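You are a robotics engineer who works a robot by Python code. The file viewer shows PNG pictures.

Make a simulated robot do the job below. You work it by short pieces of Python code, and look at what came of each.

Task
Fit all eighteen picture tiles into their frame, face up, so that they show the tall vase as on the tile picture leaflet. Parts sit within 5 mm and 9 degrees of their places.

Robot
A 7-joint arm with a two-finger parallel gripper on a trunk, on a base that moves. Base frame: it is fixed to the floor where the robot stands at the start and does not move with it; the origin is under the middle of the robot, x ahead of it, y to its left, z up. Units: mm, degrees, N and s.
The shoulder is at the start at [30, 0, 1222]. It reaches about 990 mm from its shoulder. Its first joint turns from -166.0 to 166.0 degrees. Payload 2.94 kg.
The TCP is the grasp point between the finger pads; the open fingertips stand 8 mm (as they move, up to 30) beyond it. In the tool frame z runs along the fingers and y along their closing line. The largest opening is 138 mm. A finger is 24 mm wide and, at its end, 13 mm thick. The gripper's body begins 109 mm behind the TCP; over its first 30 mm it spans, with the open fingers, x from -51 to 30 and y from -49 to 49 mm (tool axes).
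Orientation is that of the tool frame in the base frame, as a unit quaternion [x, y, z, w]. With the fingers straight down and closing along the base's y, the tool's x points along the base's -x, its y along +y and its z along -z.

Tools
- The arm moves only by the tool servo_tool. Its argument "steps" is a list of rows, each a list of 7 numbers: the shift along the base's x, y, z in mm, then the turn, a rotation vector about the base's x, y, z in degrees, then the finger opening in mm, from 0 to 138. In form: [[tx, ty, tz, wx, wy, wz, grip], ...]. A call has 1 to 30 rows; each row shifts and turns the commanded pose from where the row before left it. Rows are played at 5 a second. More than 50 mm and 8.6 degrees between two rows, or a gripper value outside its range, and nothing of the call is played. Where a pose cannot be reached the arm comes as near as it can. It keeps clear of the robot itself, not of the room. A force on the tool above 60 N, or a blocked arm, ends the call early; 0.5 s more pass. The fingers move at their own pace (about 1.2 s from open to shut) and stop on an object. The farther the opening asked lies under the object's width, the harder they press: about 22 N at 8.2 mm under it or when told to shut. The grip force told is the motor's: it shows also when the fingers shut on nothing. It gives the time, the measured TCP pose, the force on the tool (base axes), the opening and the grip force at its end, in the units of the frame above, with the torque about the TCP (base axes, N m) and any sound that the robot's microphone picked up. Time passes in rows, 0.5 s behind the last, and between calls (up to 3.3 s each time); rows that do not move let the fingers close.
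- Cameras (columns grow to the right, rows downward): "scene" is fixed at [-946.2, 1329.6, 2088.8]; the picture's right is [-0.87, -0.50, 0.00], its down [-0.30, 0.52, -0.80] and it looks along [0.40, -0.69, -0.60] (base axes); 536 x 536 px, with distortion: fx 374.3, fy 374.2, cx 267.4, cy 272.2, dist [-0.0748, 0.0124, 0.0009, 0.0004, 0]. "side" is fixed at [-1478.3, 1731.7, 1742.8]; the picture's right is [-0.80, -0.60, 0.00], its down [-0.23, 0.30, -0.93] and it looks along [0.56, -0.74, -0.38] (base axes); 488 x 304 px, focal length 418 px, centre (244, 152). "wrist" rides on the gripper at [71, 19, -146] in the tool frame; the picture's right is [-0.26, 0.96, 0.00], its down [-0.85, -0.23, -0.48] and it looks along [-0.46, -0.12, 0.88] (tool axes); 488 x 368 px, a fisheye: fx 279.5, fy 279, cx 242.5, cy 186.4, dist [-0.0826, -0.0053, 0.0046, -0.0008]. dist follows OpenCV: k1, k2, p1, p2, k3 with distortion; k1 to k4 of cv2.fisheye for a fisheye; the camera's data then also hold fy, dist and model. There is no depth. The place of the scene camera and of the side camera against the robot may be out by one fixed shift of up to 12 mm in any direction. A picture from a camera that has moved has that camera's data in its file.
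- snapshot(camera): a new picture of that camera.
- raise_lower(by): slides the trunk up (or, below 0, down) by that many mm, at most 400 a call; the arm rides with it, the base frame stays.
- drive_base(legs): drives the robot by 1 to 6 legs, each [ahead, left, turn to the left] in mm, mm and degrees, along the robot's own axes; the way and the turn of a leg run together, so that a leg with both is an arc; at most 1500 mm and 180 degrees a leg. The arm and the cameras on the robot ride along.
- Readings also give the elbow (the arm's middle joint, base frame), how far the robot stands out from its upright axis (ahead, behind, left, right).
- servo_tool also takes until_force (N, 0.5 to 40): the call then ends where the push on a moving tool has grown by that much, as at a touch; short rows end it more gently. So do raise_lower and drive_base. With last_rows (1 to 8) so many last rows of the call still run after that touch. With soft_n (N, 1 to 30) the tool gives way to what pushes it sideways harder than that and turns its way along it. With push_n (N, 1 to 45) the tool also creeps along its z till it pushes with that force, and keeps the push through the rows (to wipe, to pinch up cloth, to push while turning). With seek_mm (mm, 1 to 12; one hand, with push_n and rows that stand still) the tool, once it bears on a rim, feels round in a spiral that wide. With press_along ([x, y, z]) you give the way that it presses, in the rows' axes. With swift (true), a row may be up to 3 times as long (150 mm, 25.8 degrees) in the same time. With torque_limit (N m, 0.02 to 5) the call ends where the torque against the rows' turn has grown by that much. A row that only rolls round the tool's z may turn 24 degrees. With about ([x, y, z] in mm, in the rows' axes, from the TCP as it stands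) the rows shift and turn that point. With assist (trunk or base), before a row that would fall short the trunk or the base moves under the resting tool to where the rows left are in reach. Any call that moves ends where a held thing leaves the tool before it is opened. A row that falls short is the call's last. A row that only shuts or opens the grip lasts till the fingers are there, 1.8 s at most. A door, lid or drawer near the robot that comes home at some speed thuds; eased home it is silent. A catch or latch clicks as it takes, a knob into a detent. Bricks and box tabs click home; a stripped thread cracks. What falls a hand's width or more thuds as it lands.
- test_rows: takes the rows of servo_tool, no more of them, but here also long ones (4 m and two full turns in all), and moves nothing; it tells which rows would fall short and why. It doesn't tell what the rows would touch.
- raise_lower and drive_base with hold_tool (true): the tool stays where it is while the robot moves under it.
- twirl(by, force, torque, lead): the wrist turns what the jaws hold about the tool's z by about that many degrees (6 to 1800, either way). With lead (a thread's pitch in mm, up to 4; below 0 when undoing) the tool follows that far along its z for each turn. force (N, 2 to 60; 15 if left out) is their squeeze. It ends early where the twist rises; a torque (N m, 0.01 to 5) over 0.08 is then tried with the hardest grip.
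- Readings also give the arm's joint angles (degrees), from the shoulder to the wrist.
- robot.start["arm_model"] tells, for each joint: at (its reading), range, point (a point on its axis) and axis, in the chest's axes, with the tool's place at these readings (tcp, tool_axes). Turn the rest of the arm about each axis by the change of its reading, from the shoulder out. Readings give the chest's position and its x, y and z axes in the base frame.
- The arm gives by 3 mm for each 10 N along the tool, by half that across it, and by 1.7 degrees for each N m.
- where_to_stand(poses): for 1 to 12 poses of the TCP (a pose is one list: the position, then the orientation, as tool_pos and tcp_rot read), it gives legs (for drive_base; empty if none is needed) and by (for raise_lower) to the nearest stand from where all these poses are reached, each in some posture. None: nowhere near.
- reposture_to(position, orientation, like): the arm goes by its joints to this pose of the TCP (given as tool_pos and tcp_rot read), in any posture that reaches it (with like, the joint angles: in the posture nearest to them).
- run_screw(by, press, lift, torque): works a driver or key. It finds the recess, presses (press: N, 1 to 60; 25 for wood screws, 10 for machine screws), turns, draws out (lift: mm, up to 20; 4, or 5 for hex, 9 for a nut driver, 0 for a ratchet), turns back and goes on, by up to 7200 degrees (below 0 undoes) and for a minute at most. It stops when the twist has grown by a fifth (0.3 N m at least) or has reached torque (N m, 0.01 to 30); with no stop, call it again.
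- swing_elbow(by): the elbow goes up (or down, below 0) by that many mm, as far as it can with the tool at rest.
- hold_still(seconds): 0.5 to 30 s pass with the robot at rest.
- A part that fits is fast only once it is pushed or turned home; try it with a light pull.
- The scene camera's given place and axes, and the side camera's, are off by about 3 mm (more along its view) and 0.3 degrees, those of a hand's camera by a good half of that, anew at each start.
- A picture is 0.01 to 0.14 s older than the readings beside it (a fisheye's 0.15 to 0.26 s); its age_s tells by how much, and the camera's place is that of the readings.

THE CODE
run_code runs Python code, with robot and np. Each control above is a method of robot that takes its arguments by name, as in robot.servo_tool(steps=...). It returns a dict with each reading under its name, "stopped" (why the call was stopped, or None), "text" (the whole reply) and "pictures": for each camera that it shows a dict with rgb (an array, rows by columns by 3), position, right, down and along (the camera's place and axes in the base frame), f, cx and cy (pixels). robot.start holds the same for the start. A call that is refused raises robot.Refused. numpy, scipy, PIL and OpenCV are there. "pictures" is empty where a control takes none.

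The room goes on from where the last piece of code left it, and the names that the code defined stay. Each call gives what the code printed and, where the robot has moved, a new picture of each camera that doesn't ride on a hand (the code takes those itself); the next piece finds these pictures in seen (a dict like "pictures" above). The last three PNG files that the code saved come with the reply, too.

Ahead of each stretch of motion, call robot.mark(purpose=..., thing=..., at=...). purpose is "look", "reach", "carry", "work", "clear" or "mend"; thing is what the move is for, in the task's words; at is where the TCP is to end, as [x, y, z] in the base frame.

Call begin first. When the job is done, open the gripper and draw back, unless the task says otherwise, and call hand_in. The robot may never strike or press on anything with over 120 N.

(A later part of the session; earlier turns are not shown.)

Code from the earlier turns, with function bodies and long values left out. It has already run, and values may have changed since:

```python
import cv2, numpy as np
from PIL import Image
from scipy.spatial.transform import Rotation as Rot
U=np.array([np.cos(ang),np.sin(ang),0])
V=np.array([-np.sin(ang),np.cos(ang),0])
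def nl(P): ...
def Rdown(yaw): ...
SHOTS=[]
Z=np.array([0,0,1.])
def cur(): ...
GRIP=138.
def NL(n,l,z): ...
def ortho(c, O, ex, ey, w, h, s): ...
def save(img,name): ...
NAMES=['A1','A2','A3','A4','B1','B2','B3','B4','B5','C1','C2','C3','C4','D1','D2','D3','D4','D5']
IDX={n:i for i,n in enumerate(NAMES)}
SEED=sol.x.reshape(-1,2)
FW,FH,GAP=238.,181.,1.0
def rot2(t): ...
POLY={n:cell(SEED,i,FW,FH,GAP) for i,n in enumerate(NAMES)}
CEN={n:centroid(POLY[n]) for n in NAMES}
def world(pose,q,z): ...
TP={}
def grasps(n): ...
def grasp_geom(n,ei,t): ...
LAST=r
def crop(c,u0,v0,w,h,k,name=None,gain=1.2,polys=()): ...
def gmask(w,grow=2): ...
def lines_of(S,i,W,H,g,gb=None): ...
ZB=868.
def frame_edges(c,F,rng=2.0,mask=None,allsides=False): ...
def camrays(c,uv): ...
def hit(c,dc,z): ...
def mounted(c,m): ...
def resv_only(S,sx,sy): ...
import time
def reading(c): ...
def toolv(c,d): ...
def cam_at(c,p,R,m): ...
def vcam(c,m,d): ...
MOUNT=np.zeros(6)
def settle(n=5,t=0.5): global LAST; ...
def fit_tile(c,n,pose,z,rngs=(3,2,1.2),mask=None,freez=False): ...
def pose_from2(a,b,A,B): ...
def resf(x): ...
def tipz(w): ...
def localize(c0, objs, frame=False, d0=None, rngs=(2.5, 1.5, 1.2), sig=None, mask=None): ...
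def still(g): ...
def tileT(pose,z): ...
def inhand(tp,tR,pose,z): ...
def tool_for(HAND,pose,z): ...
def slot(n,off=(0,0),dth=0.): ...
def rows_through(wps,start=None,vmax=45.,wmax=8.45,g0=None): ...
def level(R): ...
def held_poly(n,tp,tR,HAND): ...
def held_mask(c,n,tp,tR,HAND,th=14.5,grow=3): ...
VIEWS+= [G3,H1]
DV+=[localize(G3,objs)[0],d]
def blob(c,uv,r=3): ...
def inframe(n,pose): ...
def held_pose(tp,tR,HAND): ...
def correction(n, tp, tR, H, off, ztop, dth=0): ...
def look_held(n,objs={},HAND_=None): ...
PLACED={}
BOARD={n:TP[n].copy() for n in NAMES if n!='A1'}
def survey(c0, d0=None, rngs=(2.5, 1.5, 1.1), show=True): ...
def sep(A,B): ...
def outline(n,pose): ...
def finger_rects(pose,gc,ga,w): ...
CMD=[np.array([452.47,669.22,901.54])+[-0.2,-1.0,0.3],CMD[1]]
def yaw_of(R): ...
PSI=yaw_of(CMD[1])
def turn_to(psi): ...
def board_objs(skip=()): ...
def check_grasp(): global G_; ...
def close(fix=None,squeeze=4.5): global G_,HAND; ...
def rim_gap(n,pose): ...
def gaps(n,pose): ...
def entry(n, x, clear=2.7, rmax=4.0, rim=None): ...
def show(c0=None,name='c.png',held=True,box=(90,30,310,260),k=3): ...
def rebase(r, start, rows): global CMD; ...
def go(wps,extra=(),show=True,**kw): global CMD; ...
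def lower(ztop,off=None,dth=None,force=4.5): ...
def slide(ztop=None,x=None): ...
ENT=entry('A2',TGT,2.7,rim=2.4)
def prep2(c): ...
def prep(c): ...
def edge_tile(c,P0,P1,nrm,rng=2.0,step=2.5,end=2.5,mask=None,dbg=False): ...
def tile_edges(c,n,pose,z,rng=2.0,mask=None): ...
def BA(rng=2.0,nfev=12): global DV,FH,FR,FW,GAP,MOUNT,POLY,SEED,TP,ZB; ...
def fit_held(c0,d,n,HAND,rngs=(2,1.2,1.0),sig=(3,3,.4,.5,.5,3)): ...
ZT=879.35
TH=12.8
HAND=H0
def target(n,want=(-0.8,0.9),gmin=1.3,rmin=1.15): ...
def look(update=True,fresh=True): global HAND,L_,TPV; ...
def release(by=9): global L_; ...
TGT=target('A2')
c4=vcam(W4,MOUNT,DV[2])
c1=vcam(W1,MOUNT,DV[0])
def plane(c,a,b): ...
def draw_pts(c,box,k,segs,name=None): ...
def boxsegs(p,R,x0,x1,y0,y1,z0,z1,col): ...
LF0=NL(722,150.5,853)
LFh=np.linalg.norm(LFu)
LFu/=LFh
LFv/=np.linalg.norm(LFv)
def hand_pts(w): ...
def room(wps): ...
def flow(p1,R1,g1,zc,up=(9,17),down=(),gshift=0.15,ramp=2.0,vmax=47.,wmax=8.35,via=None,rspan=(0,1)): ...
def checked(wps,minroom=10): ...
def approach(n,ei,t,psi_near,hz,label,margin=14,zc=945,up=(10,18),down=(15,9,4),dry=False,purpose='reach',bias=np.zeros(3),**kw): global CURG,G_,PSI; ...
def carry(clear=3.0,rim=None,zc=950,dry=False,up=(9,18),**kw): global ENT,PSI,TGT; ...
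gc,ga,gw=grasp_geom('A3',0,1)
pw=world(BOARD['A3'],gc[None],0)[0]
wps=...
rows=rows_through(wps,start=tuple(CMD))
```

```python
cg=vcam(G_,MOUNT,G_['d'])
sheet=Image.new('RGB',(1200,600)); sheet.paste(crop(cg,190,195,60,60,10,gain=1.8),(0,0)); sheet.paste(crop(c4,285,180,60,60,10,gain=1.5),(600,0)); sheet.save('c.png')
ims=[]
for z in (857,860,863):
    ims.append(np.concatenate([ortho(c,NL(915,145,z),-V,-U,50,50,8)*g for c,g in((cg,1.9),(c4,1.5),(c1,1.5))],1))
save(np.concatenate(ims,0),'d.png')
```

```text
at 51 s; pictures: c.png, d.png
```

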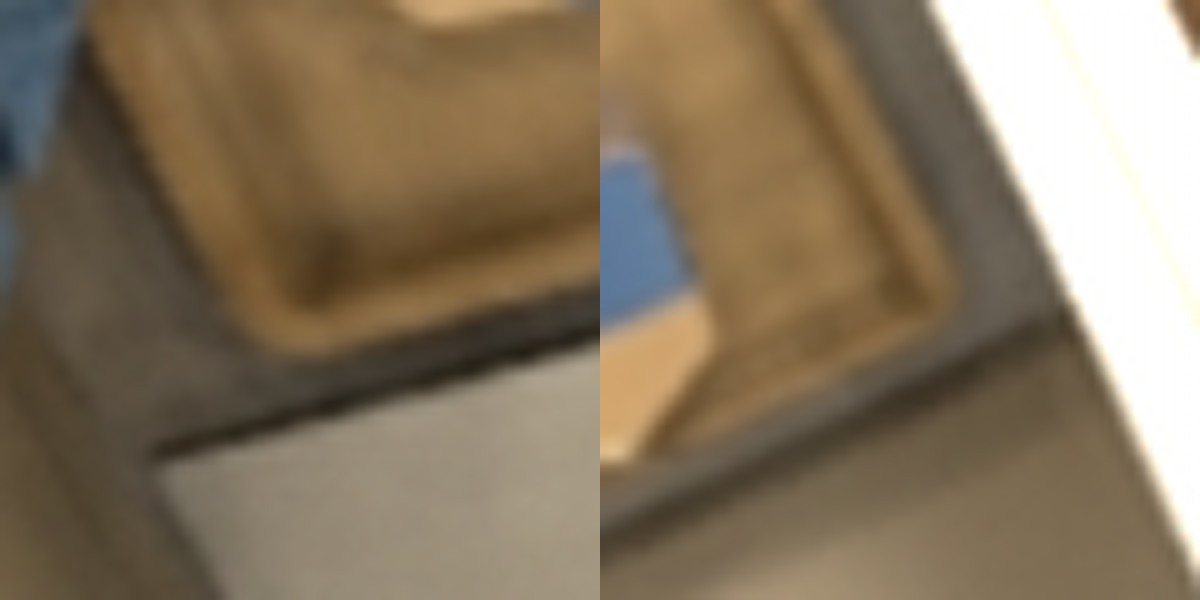

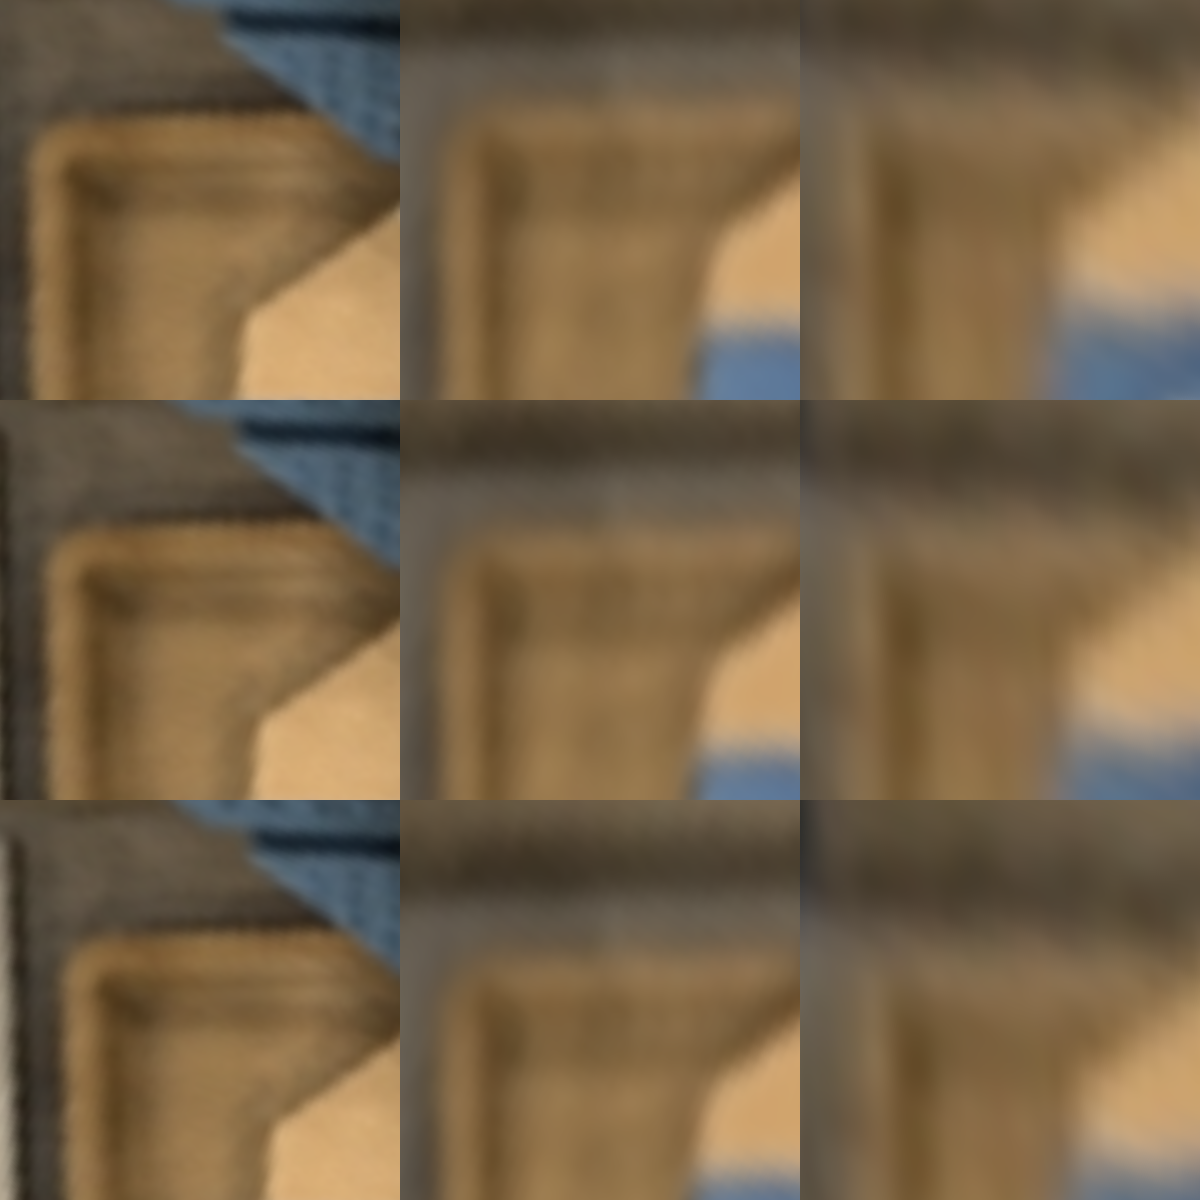

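```python
if close(fix=np.array([0.9,1.0,-2.6]),squeeze=4.8):
    del BOARD['A3']
    ok=carry(rim=2.2,via=[NL(690,30,0),NL(610,120,0)],rspan=(0.25,1),up=(9,18))
    if ok: show()
```

```text
A3 closed: w 52.5 (model 52.4) force 10.2 F [1.11, -0.01, 2.7] tile moved [0.88 0.53] -0.2 z 868.5 (48, 0.14, 5) in hand [-2.75  2.64 24.29]
A3 target [-0.79  0.21  0.  ] entry [ 0.33 -1.13] hover [497.36 569.79 921.44] yaw 213.2
   rows 23 room to leaflet, shelves, wall [ 13. 186.  39.] every row is in reach
   t 58.1 J [-2.5, 62.3, 48.8, 85.4, -52.1, 56.9, -128.7] off [-0.76  1.01  2.16] F [0.1, -0.4, -0.5] w 52.5 chest z 1220.7
   hand change [ 0.07 -0.42 -0.38] (96, 5, 0.17) loose z,tilt [-1.5 -0.7  1.6] neighbours moved {'A1': [0.4, -0.1, -0.1], 'A2': [0.7, -0.3, -0.3]} 
   in frame [-0.59 -1.28  0.36] top z 899.34 tool z 923.64 gaps {'A2': 1.5} rim [2.5] 
   tool-cmd [-0.21  0.4   2.19] [ 0.04  0.2  -0.02] loc [ 0.64 -0.31 -0.16] F [0.05, 0.13, -0.65] w 52.5
at 59 s; pictures: scene, side, c.png
```

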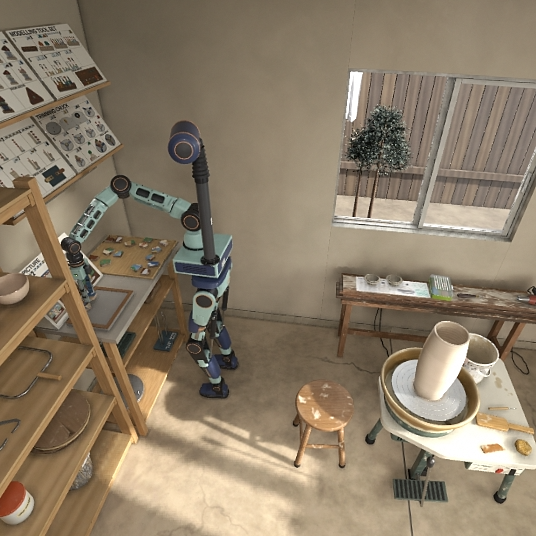

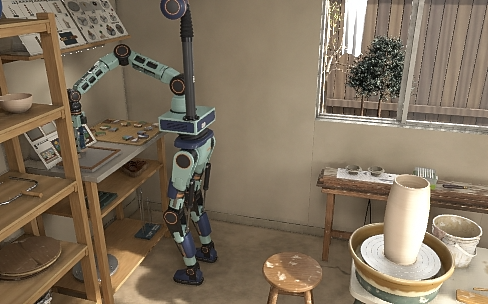

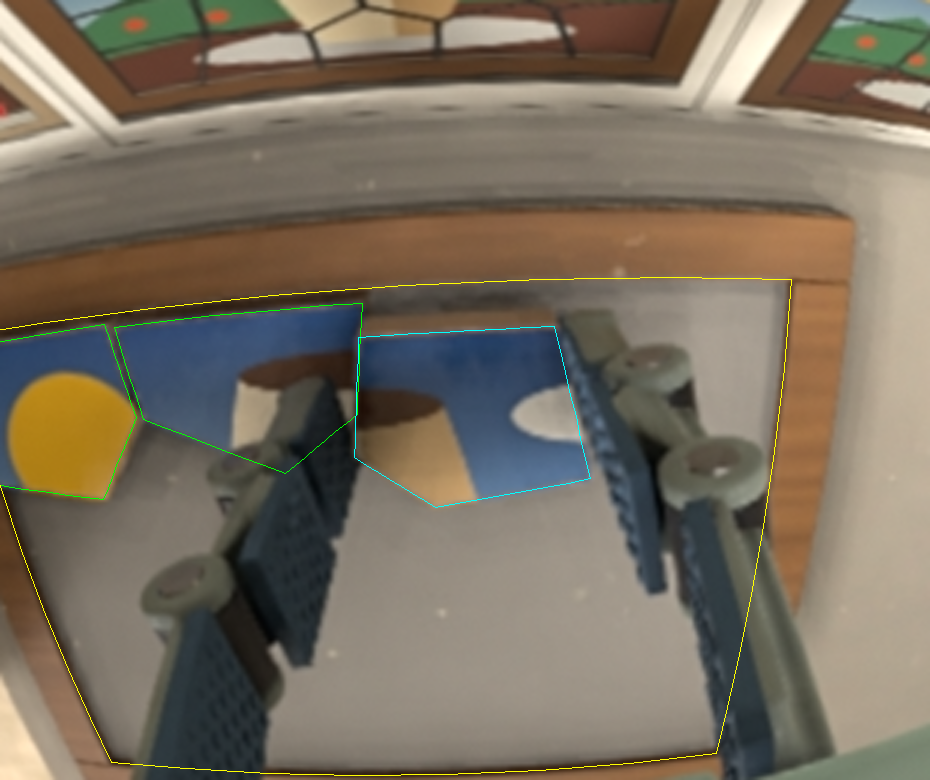

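```python
TGT=target('A3'); ENT=entry('A3',TGT,3.0,rim=1.8); print(TGT,ENT)
p1,R1=correction('A3',*TPV,HAND,ENT,913.0-HAND[0][2],TGT[2])
robot.mark(purpose='carry',thing=CURG['label'],at=[float(x) for x in p1-Z*3])
r=go([(np.r_[p1[:2],CMD[0][2]-2],R1,GRIP),(p1,R1,GRIP,3.0),(p1-Z*5.4,R1,GRIP,0.6)],until_force=3.5); look()
```

```text
[-0.63  0.21  0.  ] [ 1.1  -0.79]
STOPPED stopped in row 12: the force on the tool changed by as much as was asked; the commanded pose now lies on the row's line, as far along as the tool got
   t 61.5 J [-2.9, 63.3, 47.7, 85.3, -52.8, 55.9, -128.1] off [ 0.26 -0.08  1.49] F [-1.0, 0.0, 0.5] w 52.5 chest z 1220.6
   hand change [0.03 0.04 0.01] (94, 5, 0.12) loose z,tilt [-1.5 -0.8  1.4] neighbours moved {} 
   in frame [ 1.73 -0.94  0.01] top z 886.51 tool z 910.80 gaps {'A2': 3.7} rim [2.3] 
   tool-cmd [-0.23 -0.15  2.39] [-0.12  0.08 -0.  ] loc [-0.49 -0.07  0.9 ] F [0.31, 0.18, 0.57] w 52.5
at 62 s; pictures: scene, side
```

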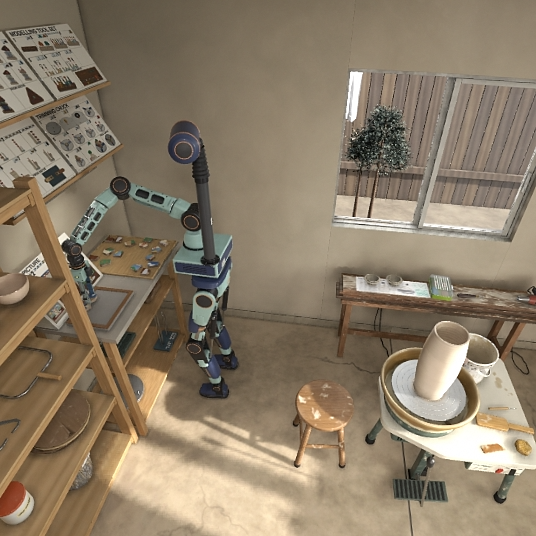

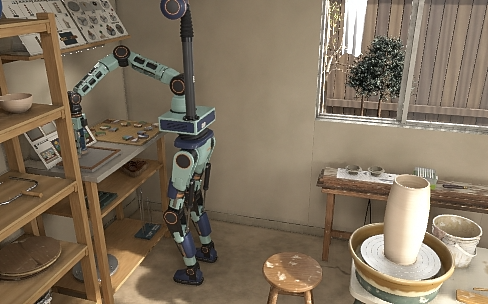

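```python
ZREL=912.0
TGT=target('A3',gmin=1.4,rmin=1.25); print(TGT)
p1,R1=correction('A3',*TPV,HAND,TGT[:2],ZREL+0.2-HAND[0][2],TGT[2])
robot.mark(purpose='carry',thing=CURG['label'],at=[float(x) for x in p1])
r=go([(np.r_[CMD[0][:2],p1[2]],R1,GRIP),(p1,R1,GRIP,1.6)]); look()
```

```text
[-0.47  0.12  0.  ]
   t 62.9 J [-3.3, 63.5, 47.7, 84.6, -52.7, 56.3, -128.2] off [-1.04 -0.11  1.1 ] F [-0.1, 0.0, -0.4] w 52.5 chest z 1220.6
   hand change [0.01 0.01 0.15] (95, 5, 0.11) loose z,tilt [-1.5  0.2  1.4] neighbours moved {} 
   in frame [-0.83  0.34 -0.15] top z 886.58 tool z 910.86 gaps {'A2': 1.0} rim [0.9] 
   tool-cmd [-0.17  0.29  1.06] [-0.19  0.07 -0.  ] loc [ 0.97  0.31 -0.04] F [-0.02, -0.12, -0.24] w 52.5
at 63 s; pictures: scene, side
```

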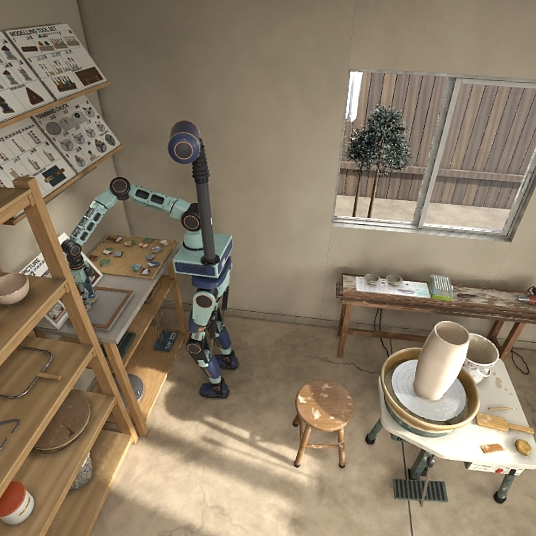

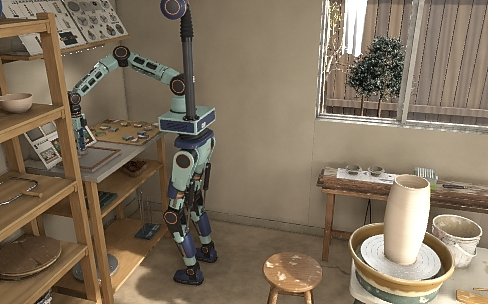

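```python
release(by=8); show(held=False)
```

```text
A3 let go from [-0.83  0.34 -0.15] drop 7.2 -> in frame [-0.52  0.24 -0.46] free z 879.0 (55, 0.12, 5) gaps {'A2': 1.4} rim [0.9] neighbours moved {} F [-0.09, -0.18, -0.36]
at 65 s; pictures: scene, side, c.png
```

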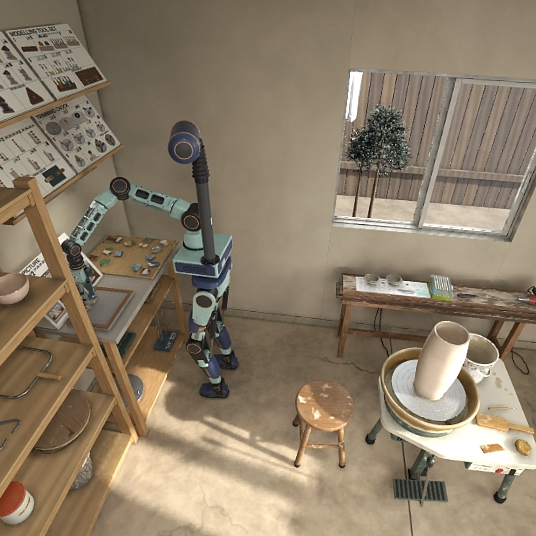

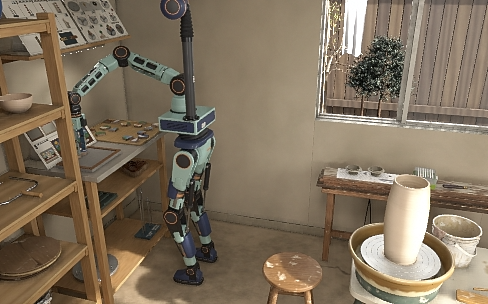

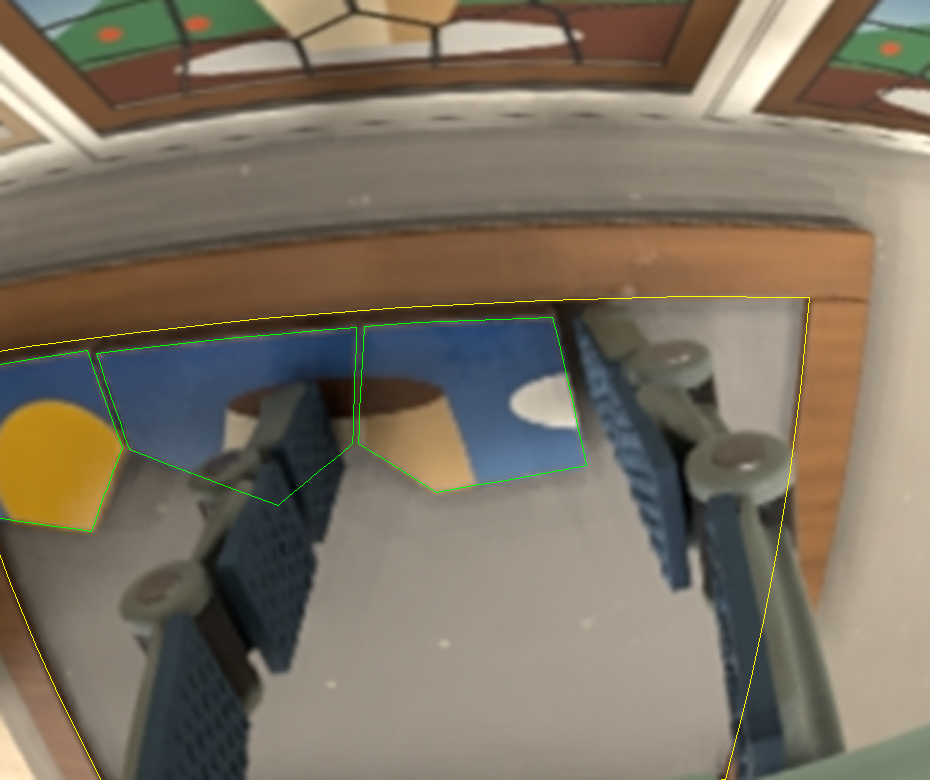

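```python
def best_open(n,gc,ga,gw):
    m=np.array([np.cos(ga),np.sin(ga)]); best=None
    others=[outline(k,p) for k,p in BOARD.items() if k!=n and np.linalg.norm(p[:2]-BOARD[n][:2])<130]
    for mg in np.arange(7,14.1,1):
        for sh in np.arange(-3,3.1,.5):
            cl=min([sep(f,o)-0.5 for f in finger_rects(BOARD[n],gc+m*sh,ga,gw+mg) for o in others]+[mg/2-abs(sh)])
            sc_=min(cl,6.5)-0.05*abs(sh)-0.01*mg
            if best is None or sc_>best[0]: best=(sc_,mg,sh,cl)
    return best[1:]
def approach(n,ei,t,psi_near,hz,label,zc=945,up=(10,18),down=(15,9,4),dry=False,purpose='reach',bias=np.array([0.8,0.5,-1.3]),**kw):
    global PSI,CURG,G_
    gc,ga,gw=grasp_geom(n,ei,t); gw+=0.85; margin,sh,cl=best_open(n,gc,ga,gw); gc=gc+sh*np.array([np.cos(ga),np.sin(ga)])
    pw=world(BOARD[n],gc[None],0)[0]
    psi=np.degrees(ga+BOARD[n][2])-90; psi+=180*np.round((psi_near-psi)/180)
    pg=np.r_[pw[:2],ZB+hz]; g1=gw+margin
    if abs(g1-GRIP)<3.2 and cl>6: g1=GRIP if GRIP>g1-1.5 else GRIP+3.2
    wps=flow(pg+bias,turn_to(psi),g1,zc,up=up,down=down,**kw)
    print(n,'grasp',pg,'yaw %.1f w %.1f open %.1f shift %.1f finger room %.1f'%(psi,gw,g1,sh,cl))
    if not checked(wps) or dry: return None
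    robot.mark(purpose=purpose,thing=label,at=[float(x) for x in pg])
    r=go(wps,**({'until_force':8} if False else {})); PSI=psi; CURG=dict(n=n,gw=gw,pg=pg,psi=psi,hz=hz,label=label,gc=gc)
    if r['stopped']: return None
    return check_grasp()
def pick(n,*a,squeeze=4.8,**kw):
    err=approach(n,*a,**kw)
    if err is None: return False
    if np.abs(err).max()>4 or abs(LAST['mean force'][2])>2.5: print('CHECK THE FINGERS'); return False
    fix=None
    if abs(err[2])>0.9 or abs(err[0])>2.2 or abs(err[1])>2.5: fix=-Rdown(CURG['psi']).apply(err)
    if not close(fix=fix,squeeze=squeeze): print('CHECK THE HOLD'); return False
    CURG['from']=BOARD.pop(n); return True
if pick('A4',1,12,26,23.5,'cloud tile (top row, right)'):
    if carry(): show()
```

```text
A4 grasp [459.99 188.87 892.49] yaw 26.0 w 45.6 open 52.6 shift 0.0 finger room 3.5
   rows 29 room to leaflet, shelves, wall [ 29. 182. 195.] every row is in reach
   t 70.6 J [10.7, 33.3, 3.4, 136.9, -9.9, 9.9, -5.3] off [-0.59  0.33  0.41] F [0.8, -0.2, 0.7] w 52.8 chest z 1220.7
   loc [-0.18 -0.09  0.72  0.08 -0.    0.11] (268, 0.13) error in tool axes [-0.12  0.66 -0.13] tool-cmd [-0.98  0.14  1.43] [ 0.32 -0.1   0.18] tile [0.29 0.09 0.  ] 868.3 (64, 0.09, 5) F [0.07, 0.13, 0.2]
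A4 closed: w 44.9 (model 45.6) force 8.4 F [0.03, -0.03, 0.18] tile moved [-0.12  0.28] -0.2 z 867.7 (53, 0.22, 5) in hand [12.47 -5.27 23.42]
A4 target [-0.85  0.21 -0.  ] entry [0.9  0.21] hover [509.86 525.83 920.57] yaw 111.3
   rows 16 room to leaflet, shelves, wall [ 34. 232. 244.] every row is in reach
   t 76.2 J [-9.2, 50.9, 27.8, 92.8, -30.9, 44.0, -41.8] off [-1.36 -1.33  1.53] F [-0.2, -0.4, -1.6] w 44.9 chest z 1220.3
   hand change [-0.22 -0.13  0.52] (88, 5, 0.24) loose z,tilt [ 2.  -0.   0.2] neighbours moved {'A1': [-0.6, 0.1, 0.3], 'A2': [-0.4, 0.2, -0.0], 'A3': [-0.2, 0.2, 0.4]} 
   in frame [ 2.11 -1.19 -0.29] top z 898.67 tool z 922.15 gaps {'A3': 4.2} rim [-0.4, 2.4] 
   tool-cmd [-0.9  -2.    1.58] [0.18 0.13 0.24] loc [ 0.56 -0.57  0.05] F [0.08, 0.12, -0.97] w 44.9
at 77 s; pictures: scene, side, c.png
```

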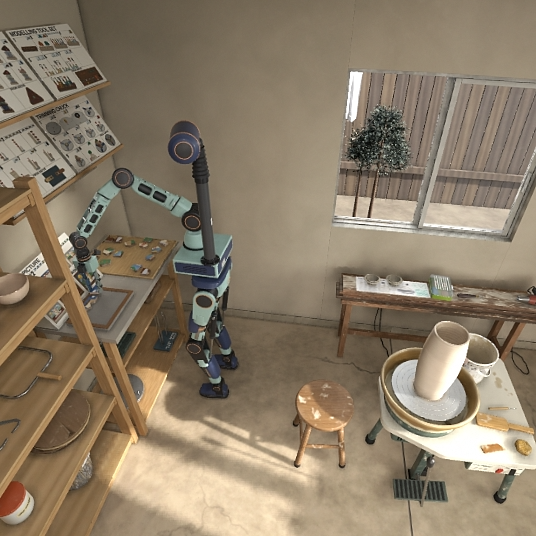

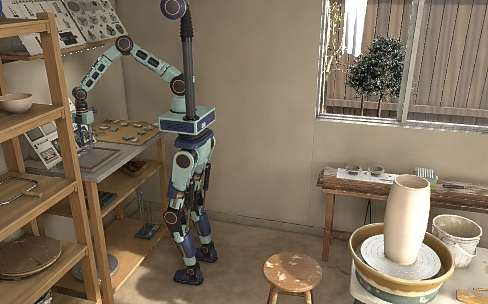

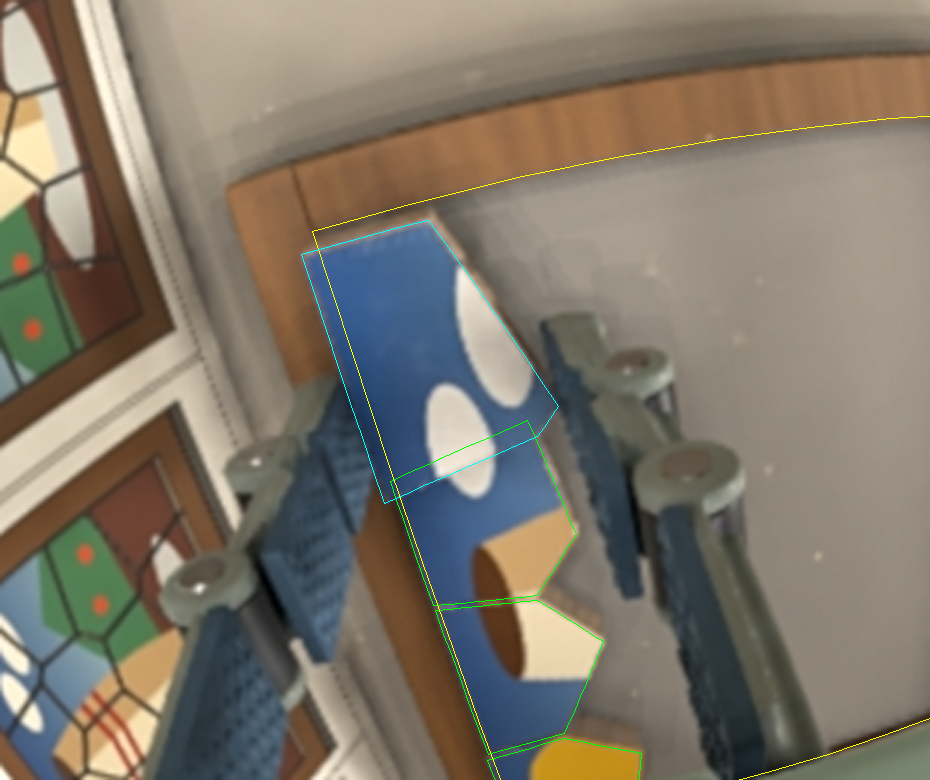

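```python
def insert(ztop=None,clear=3.0,rim=None,want=(-0.8,0.9),gmin=1.4,rmin=1.2,by=8,auto=True):
    global TGT,ENT
    n=CURG['n']; ztop=911.7-HAND[0][2] if ztop is None else ztop
    TGT=target(n,want,gmin,rmin); ENT=entry(n,TGT,clear,rim=rim); print('target',TGT,'entry',ENT,'top',round(ztop,1))
    r=lower(ztop)
    hp,hz=held_pose(*TPV,HAND)
    if hz>ZT+TH-2.5: print('NOT IN BETWEEN'); return False
    for k in range(2):
        TGT=target(n,want,gmin,rmin); hp,hz=held_pose(*TPV,HAND)
        dz=ztop-hz; slide(hz+dz if (dz<-0.8 or dz>0.7) else hz)
        hp,hz=held_pose(*TPV,HAND); e=inframe(n,hp)-TGT
        good=np.linalg.norm(e[:2])<0.75 and abs(e[2])<0.7 and (rim_gap(n,hp).min()>0.55 or hz<ZT+3)
        if good: break
    if good and auto: release(by); return True
    print('NOT LET GO',e); return False
ok=insert(ztop=ZT+5.3); show(held=not ok)
```

```text
target [-0.8   0.16 -0.  ] entry [0.7  0.16] top 884.6
   t 78.4 J [-9.9, 52.6, 27.1, 92.0, -31.5, 43.0, -41.4] off [-0.27 -1.38  0.06] F [-0.2, -0.1, -0.4] w 44.9 chest z 1220.3
   hand change [ 0.02 -0.04 -0.01] (89, 5, 0.19) loose z,tilt [ 1.7 -0.6  1.3] neighbours moved {'A3': [0.4, -0.0, -0.0]} 
   in frame [-0.23  0.6  -0.28] top z 884.57 tool z 908.07 gaps {'A3': 2.0} rim [1.9, 0.6] 
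   tool-cmd [-0.8  -0.93  1.52] [ 0.19  0.16 -0.06] loc [-0.43  0.55  1.47] F [0.29, -0.04, -0.7] w 44.9
   t 79.3 J [-9.9, 52.7, 27.1, 92.0, -31.6, 43.0, -41.9] off [ 0.25 -1.63 -0.04] F [1.0, -0.1, -1.1] w 44.9 chest z 1220.3
   hand change [ 0.01  0.02 -0.06] (91, 5, 0.19) loose z,tilt [ 1.8 -0.4  1.4] neighbours moved {} 
   in frame [-0.31  0.72  0.29] top z 884.35 tool z 907.85 gaps {'A3': 1.7} rim [2.0, 0.5] 
   tool-cmd [-0.16 -1.13  1.31] [0.2  0.17 0.17] loc [-0.51  0.5   1.45] F [0.04, -0.01, -0.32] w 44.9
   t 80.1 J [-10.0, 52.7, 27.1, 91.9, -31.5, 43.0, -41.4] off [-0.4   0.03  0.36] F [-0.1, -0.6, -0.4] w 44.9 chest z 1220.3
   hand change [-0.01 -0.   -0.01] (87, 5, 0.2) loose z,tilt [ 1.5 -1.   1.4] neighbours moved {} 
   in frame [-1.33  0.45 -0.2 ] top z 884.29 tool z 907.80 gaps {'A3': 0.4} rim [3.1, 0.8] 
   tool-cmd [-0.18 -0.26  1.26] [ 0.25  0.11 -0.03] loc [ 0.12 -0.29  0.8 ] F [-0.34, -0.13, -0.48] w 44.9
NOT LET GO [-0.81  0.28 -0.2 ]
at 81 s; pictures: scene, side, c.png
```

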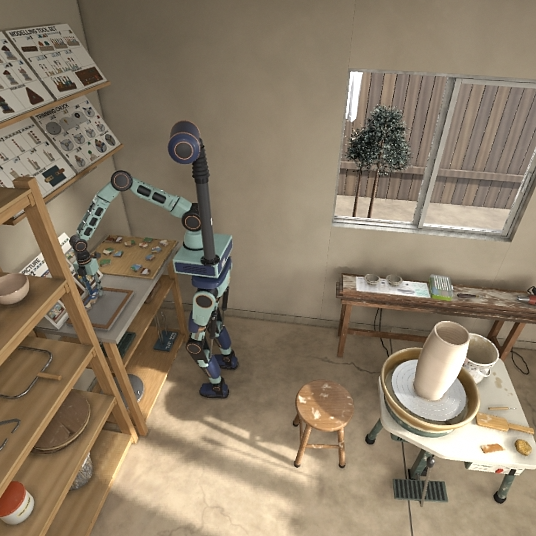

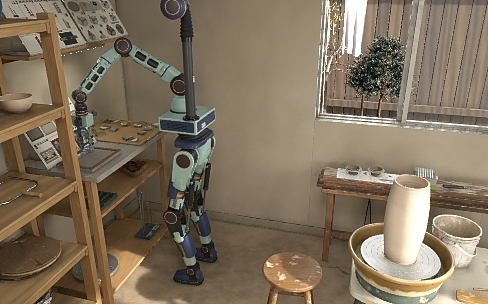

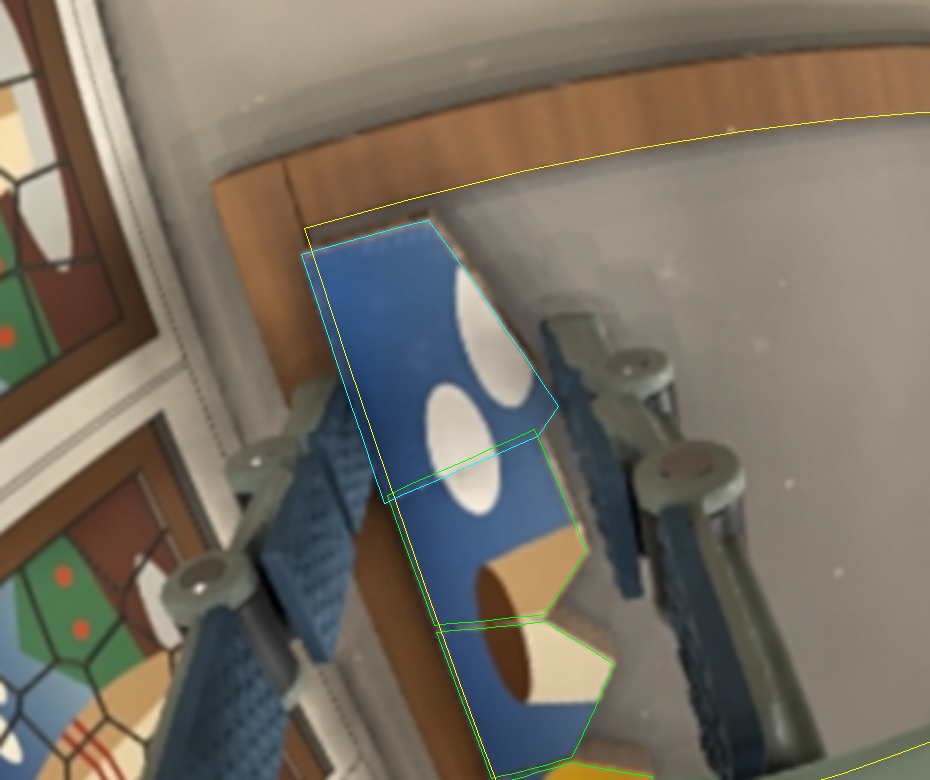

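```python
release(by=8); show(held=False)
print({m:inframe(m,p).round(1).tolist() for m,p in PLACED.items()})
for n,cs in dict(B1=[(0,-10),(0,-8)],B2=[(2,1),(1,3),(4,-4)],B3=[(3,2),(1,0),(2,-5),(4,0),(0,-4)]).items():
    for ei,t in cs:
        gc,ga,gw=grasp_geom(n,ei,t); ps=(np.degrees(ga+BOARD[n][2])-90+90)%180-90; print(n,ei,t,round(gw,1),best_open(n,gc,ga,gw+.85),round(ps))
for g in grasps('B3'): print(*g)
```

```text
A4 let go from [-1.33  0.45 -0.2 ] drop 4.9 -> in frame [-2.05  0.23 -0.19] free z 876.5 (64, 0.17, 5) gaps {'A3': 1.1} rim [3.8, 1.0] neighbours moved {'A3': [-1.3, 0.0, -0.2]} F [0.28, -0.56, -0.29]
{'A1': [-1.5, 0.4, 1.5], 'A2': [-0.6, 0.4, 0.1], 'A3': [-1.3, 0.4, 0.1], 'A4': [-2.0, 0.2, -0.2]}
B1 0 -10 49.1 (np.float64(13.0), np.float64(0.0), np.float64(6.5)) 40
B1 0 -8 49.1 (np.float64(13.0), np.float64(0.0), np.float64(6.5)) 40
B2 2 1 60.7 (np.float64(11.0), np.float64(0.0), np.float64(5.401590997987867)) 29
B2 1 3 57.6 (np.float64(13.0), np.float64(0.0), np.float64(6.5)) -52
B2 4 -4 58.7 (np.float64(13.0), np.float64(0.0), np.float64(6.5)) -18
B3 3 2 40.5 (np.float64(7.0), np.float64(1.5), np.float64(1.8876390371732157)) 9
B3 1 0 54.6 (np.float64(7.0), np.float64(-2.0), np.float64(1.0713509276564537)) 61
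B3 2 -5 52.5 (np.float64(11.0), np.float64(0.0), np.float64(5.463106723187309)) -42
B3 4 0 54.8 (np.float64(7.0), np.float64(2.0), np.float64(1.2868646626148745)) 62
B3 0 -4 40.6 (np.float64(7.0), np.float64(-1.0), np.float64(2.5)) 12
0 2 w 40.8 edge -20 17 vertex at -20.0 slopes 3 50 len 37 16
1 51 w 54.6 edge -4 19 vertex at 2.6 slopes 52 1 len 37 16
2 127 w 52.5 edge -21 6 vertex at -4.5 slopes 16 55 len 30 37
3 178 w 40.8 edge -15 21 vertex at 19.2 slopes 68 3 len 30 37
4 232 w 54.9 edge -3 13 vertex at -18.3 slopes 1 75 len 23 26
5 291 w 54.9 edge -18 12 vertex at 13.0 slopes 60 16 len 23 26
at 82 s; pictures: scene, side, c.png
```

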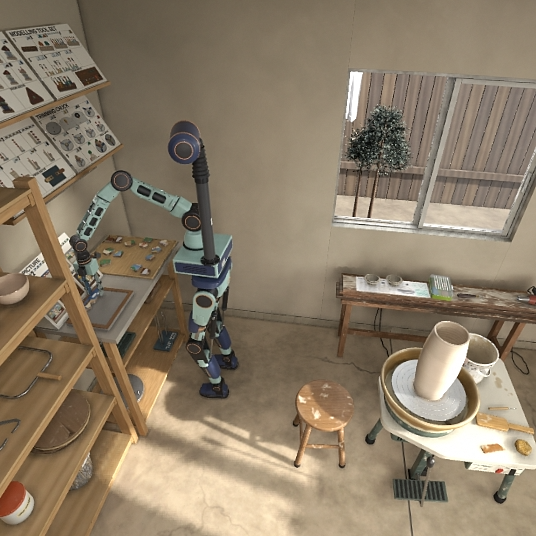

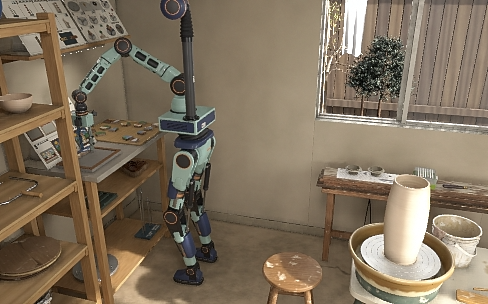

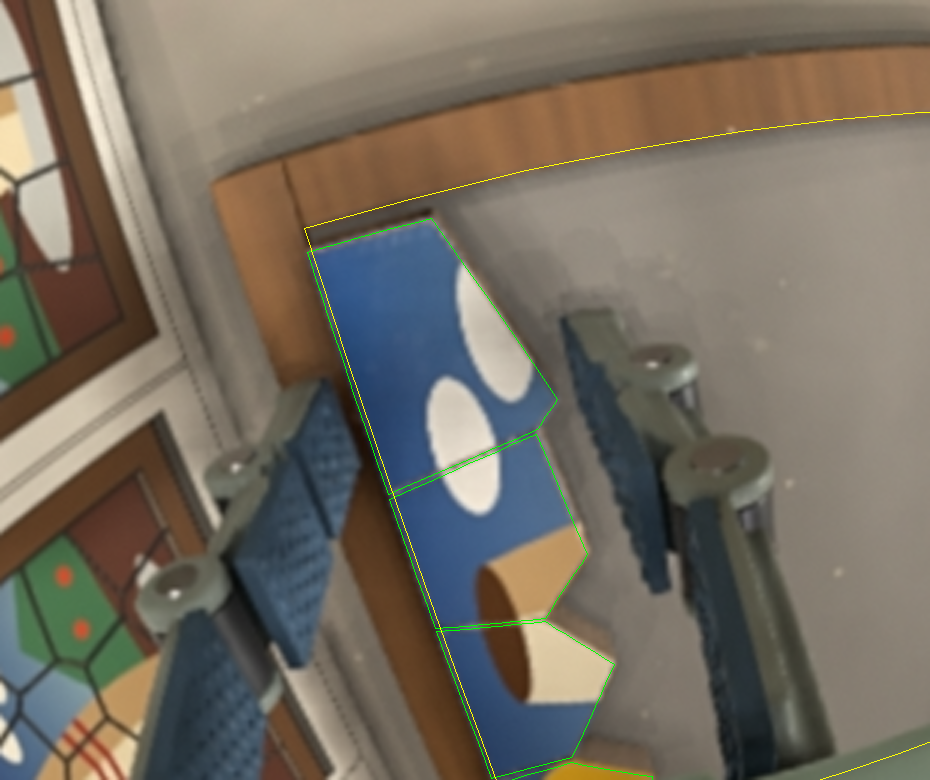

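```python
GS=[c for c in SHOTS if 'd' in c and 'held' not in c and 'placed' not in c]; print([(c['width'],c['tool_pos'].round().tolist()) for c in GS])
GS[2]['on_board']=NAMES[2:]; GS[4]['on_board']=NAMES[3:]
for c in (GS[2],GS[4]): c['use_frame']=False; VIEWS.append(c); DV.append(c['d'])
t=time.time(); BA(1.2,nfev=8); print(time.time()-t,MOUNT)
for n in BOARD: BOARD[n]=TP[n].copy()
def edge_res(c,n,pose,z,mask=None):
    e=tile_edges(c,n,pose,z,1.3,mask)
    if len(e)<3: return {}
    N,o=lines_of(SEED,IDX[n],FW,FH,GAP); k=e[:,4].astype(int); q=(hit(c,camrays(c,e[:,:2]),z)-pose[:2])@rot2(pose[2])+CEN[n]; rr=(q*N[k]).sum(1)-o[k]
    return {(NAMES+['L','R','T','B'])[j]:(int((k==j).sum()),round(float(np.median(rr[k==j])),2)) for j in sorted(set(k))}
for v,c0 in enumerate(VIEWS):
    if 'A4' in c0.get('on_board',NAMES): print(v,edge_res(vcam(c0,MOUNT,DV[v]),'A4',TP['A4'],ZB))
c=vcam(L_,MOUNT,L_['d']); p=fit_tile(c,'A4',PLACED['A4'],ZT,mask=gmask(L_['width'],0))[0]; print(edge_res(c,'A4',p,ZT,gmask(L_['width'],0)),fit_tile(c,'A4',p,ZT,mask=gmask(L_['width'],0),freez=True))
crop(c,180,85,110,125,7,'c.png',gain=1.5,polys=[(world(p,POLY['A4']-CEN['A4'],ZT),(0,255,0))]);
```

```text
[(59.7, [607.0, 267.0, 894.0]), (45.3, [610.0, 268.0, 893.0]), (66.0, [779.0, 366.0, 894.0]), (52.5, [782.0, 366.0, 892.0]), (52.8, [460.0, 190.0, 892.0]), (44.9, [460.0, 189.0, 891.0])]
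pts 4798 mad px 0.106 W,H,gap,z [233.54 178.     0.94 869.06] frame [421.21 571.61  -1.2  235.29 178.76  18.34 870.15] 20.98
13.649752378463745 [ 0.55 -0.   -0.   -0.12 -0.18 -0.04]
0 {'A3': (13, 0.15), 'B4': (1, -0.02), 'B5': (18, 0.24), 'R': (9, -0.02), 'T': (22, 0.12)}
1 {'A3': (3, 0.5), 'B4': (1, 0.94), 'B5': (8, 0.05)}
2 {'A3': (13, 0.07), 'T': (19, 0.05)}
3 {'A3': (11, 0.17), 'B5': (7, -0.02), 'R': (9, 0.09), 'T': (22, 0.08)}
4 {'A3': (4, -0.01), 'R': (7, -0.06), 'T': (22, 0.04)}
5 {'A3': (13, -0.06), 'B4': (1, -0.15), 'B5': (18, 0.02), 'T': (19, -0.06)}
7 {'A3': (10, -0.01), 'B4': (1, -0.03), 'B5': (12, 0.1)}
8 {}
9 {'A3': (13, -0.09), 'B4': (1, -0.1), 'B5': (18, 0.02), 'R': (9, -0.17), 'T': (13, -0.03)}
{'A3': (13, -0.98), 'B4': (1, -0.25), 'B5': (18, -0.2), 'R': (9, -0.04), 'T': (22, -0.06)} (array([518.75, 519.14,  -1.21]), np.float64(876.9008081645984), (63, 0.1, 5))
at 82 s; pictures: c.png
```

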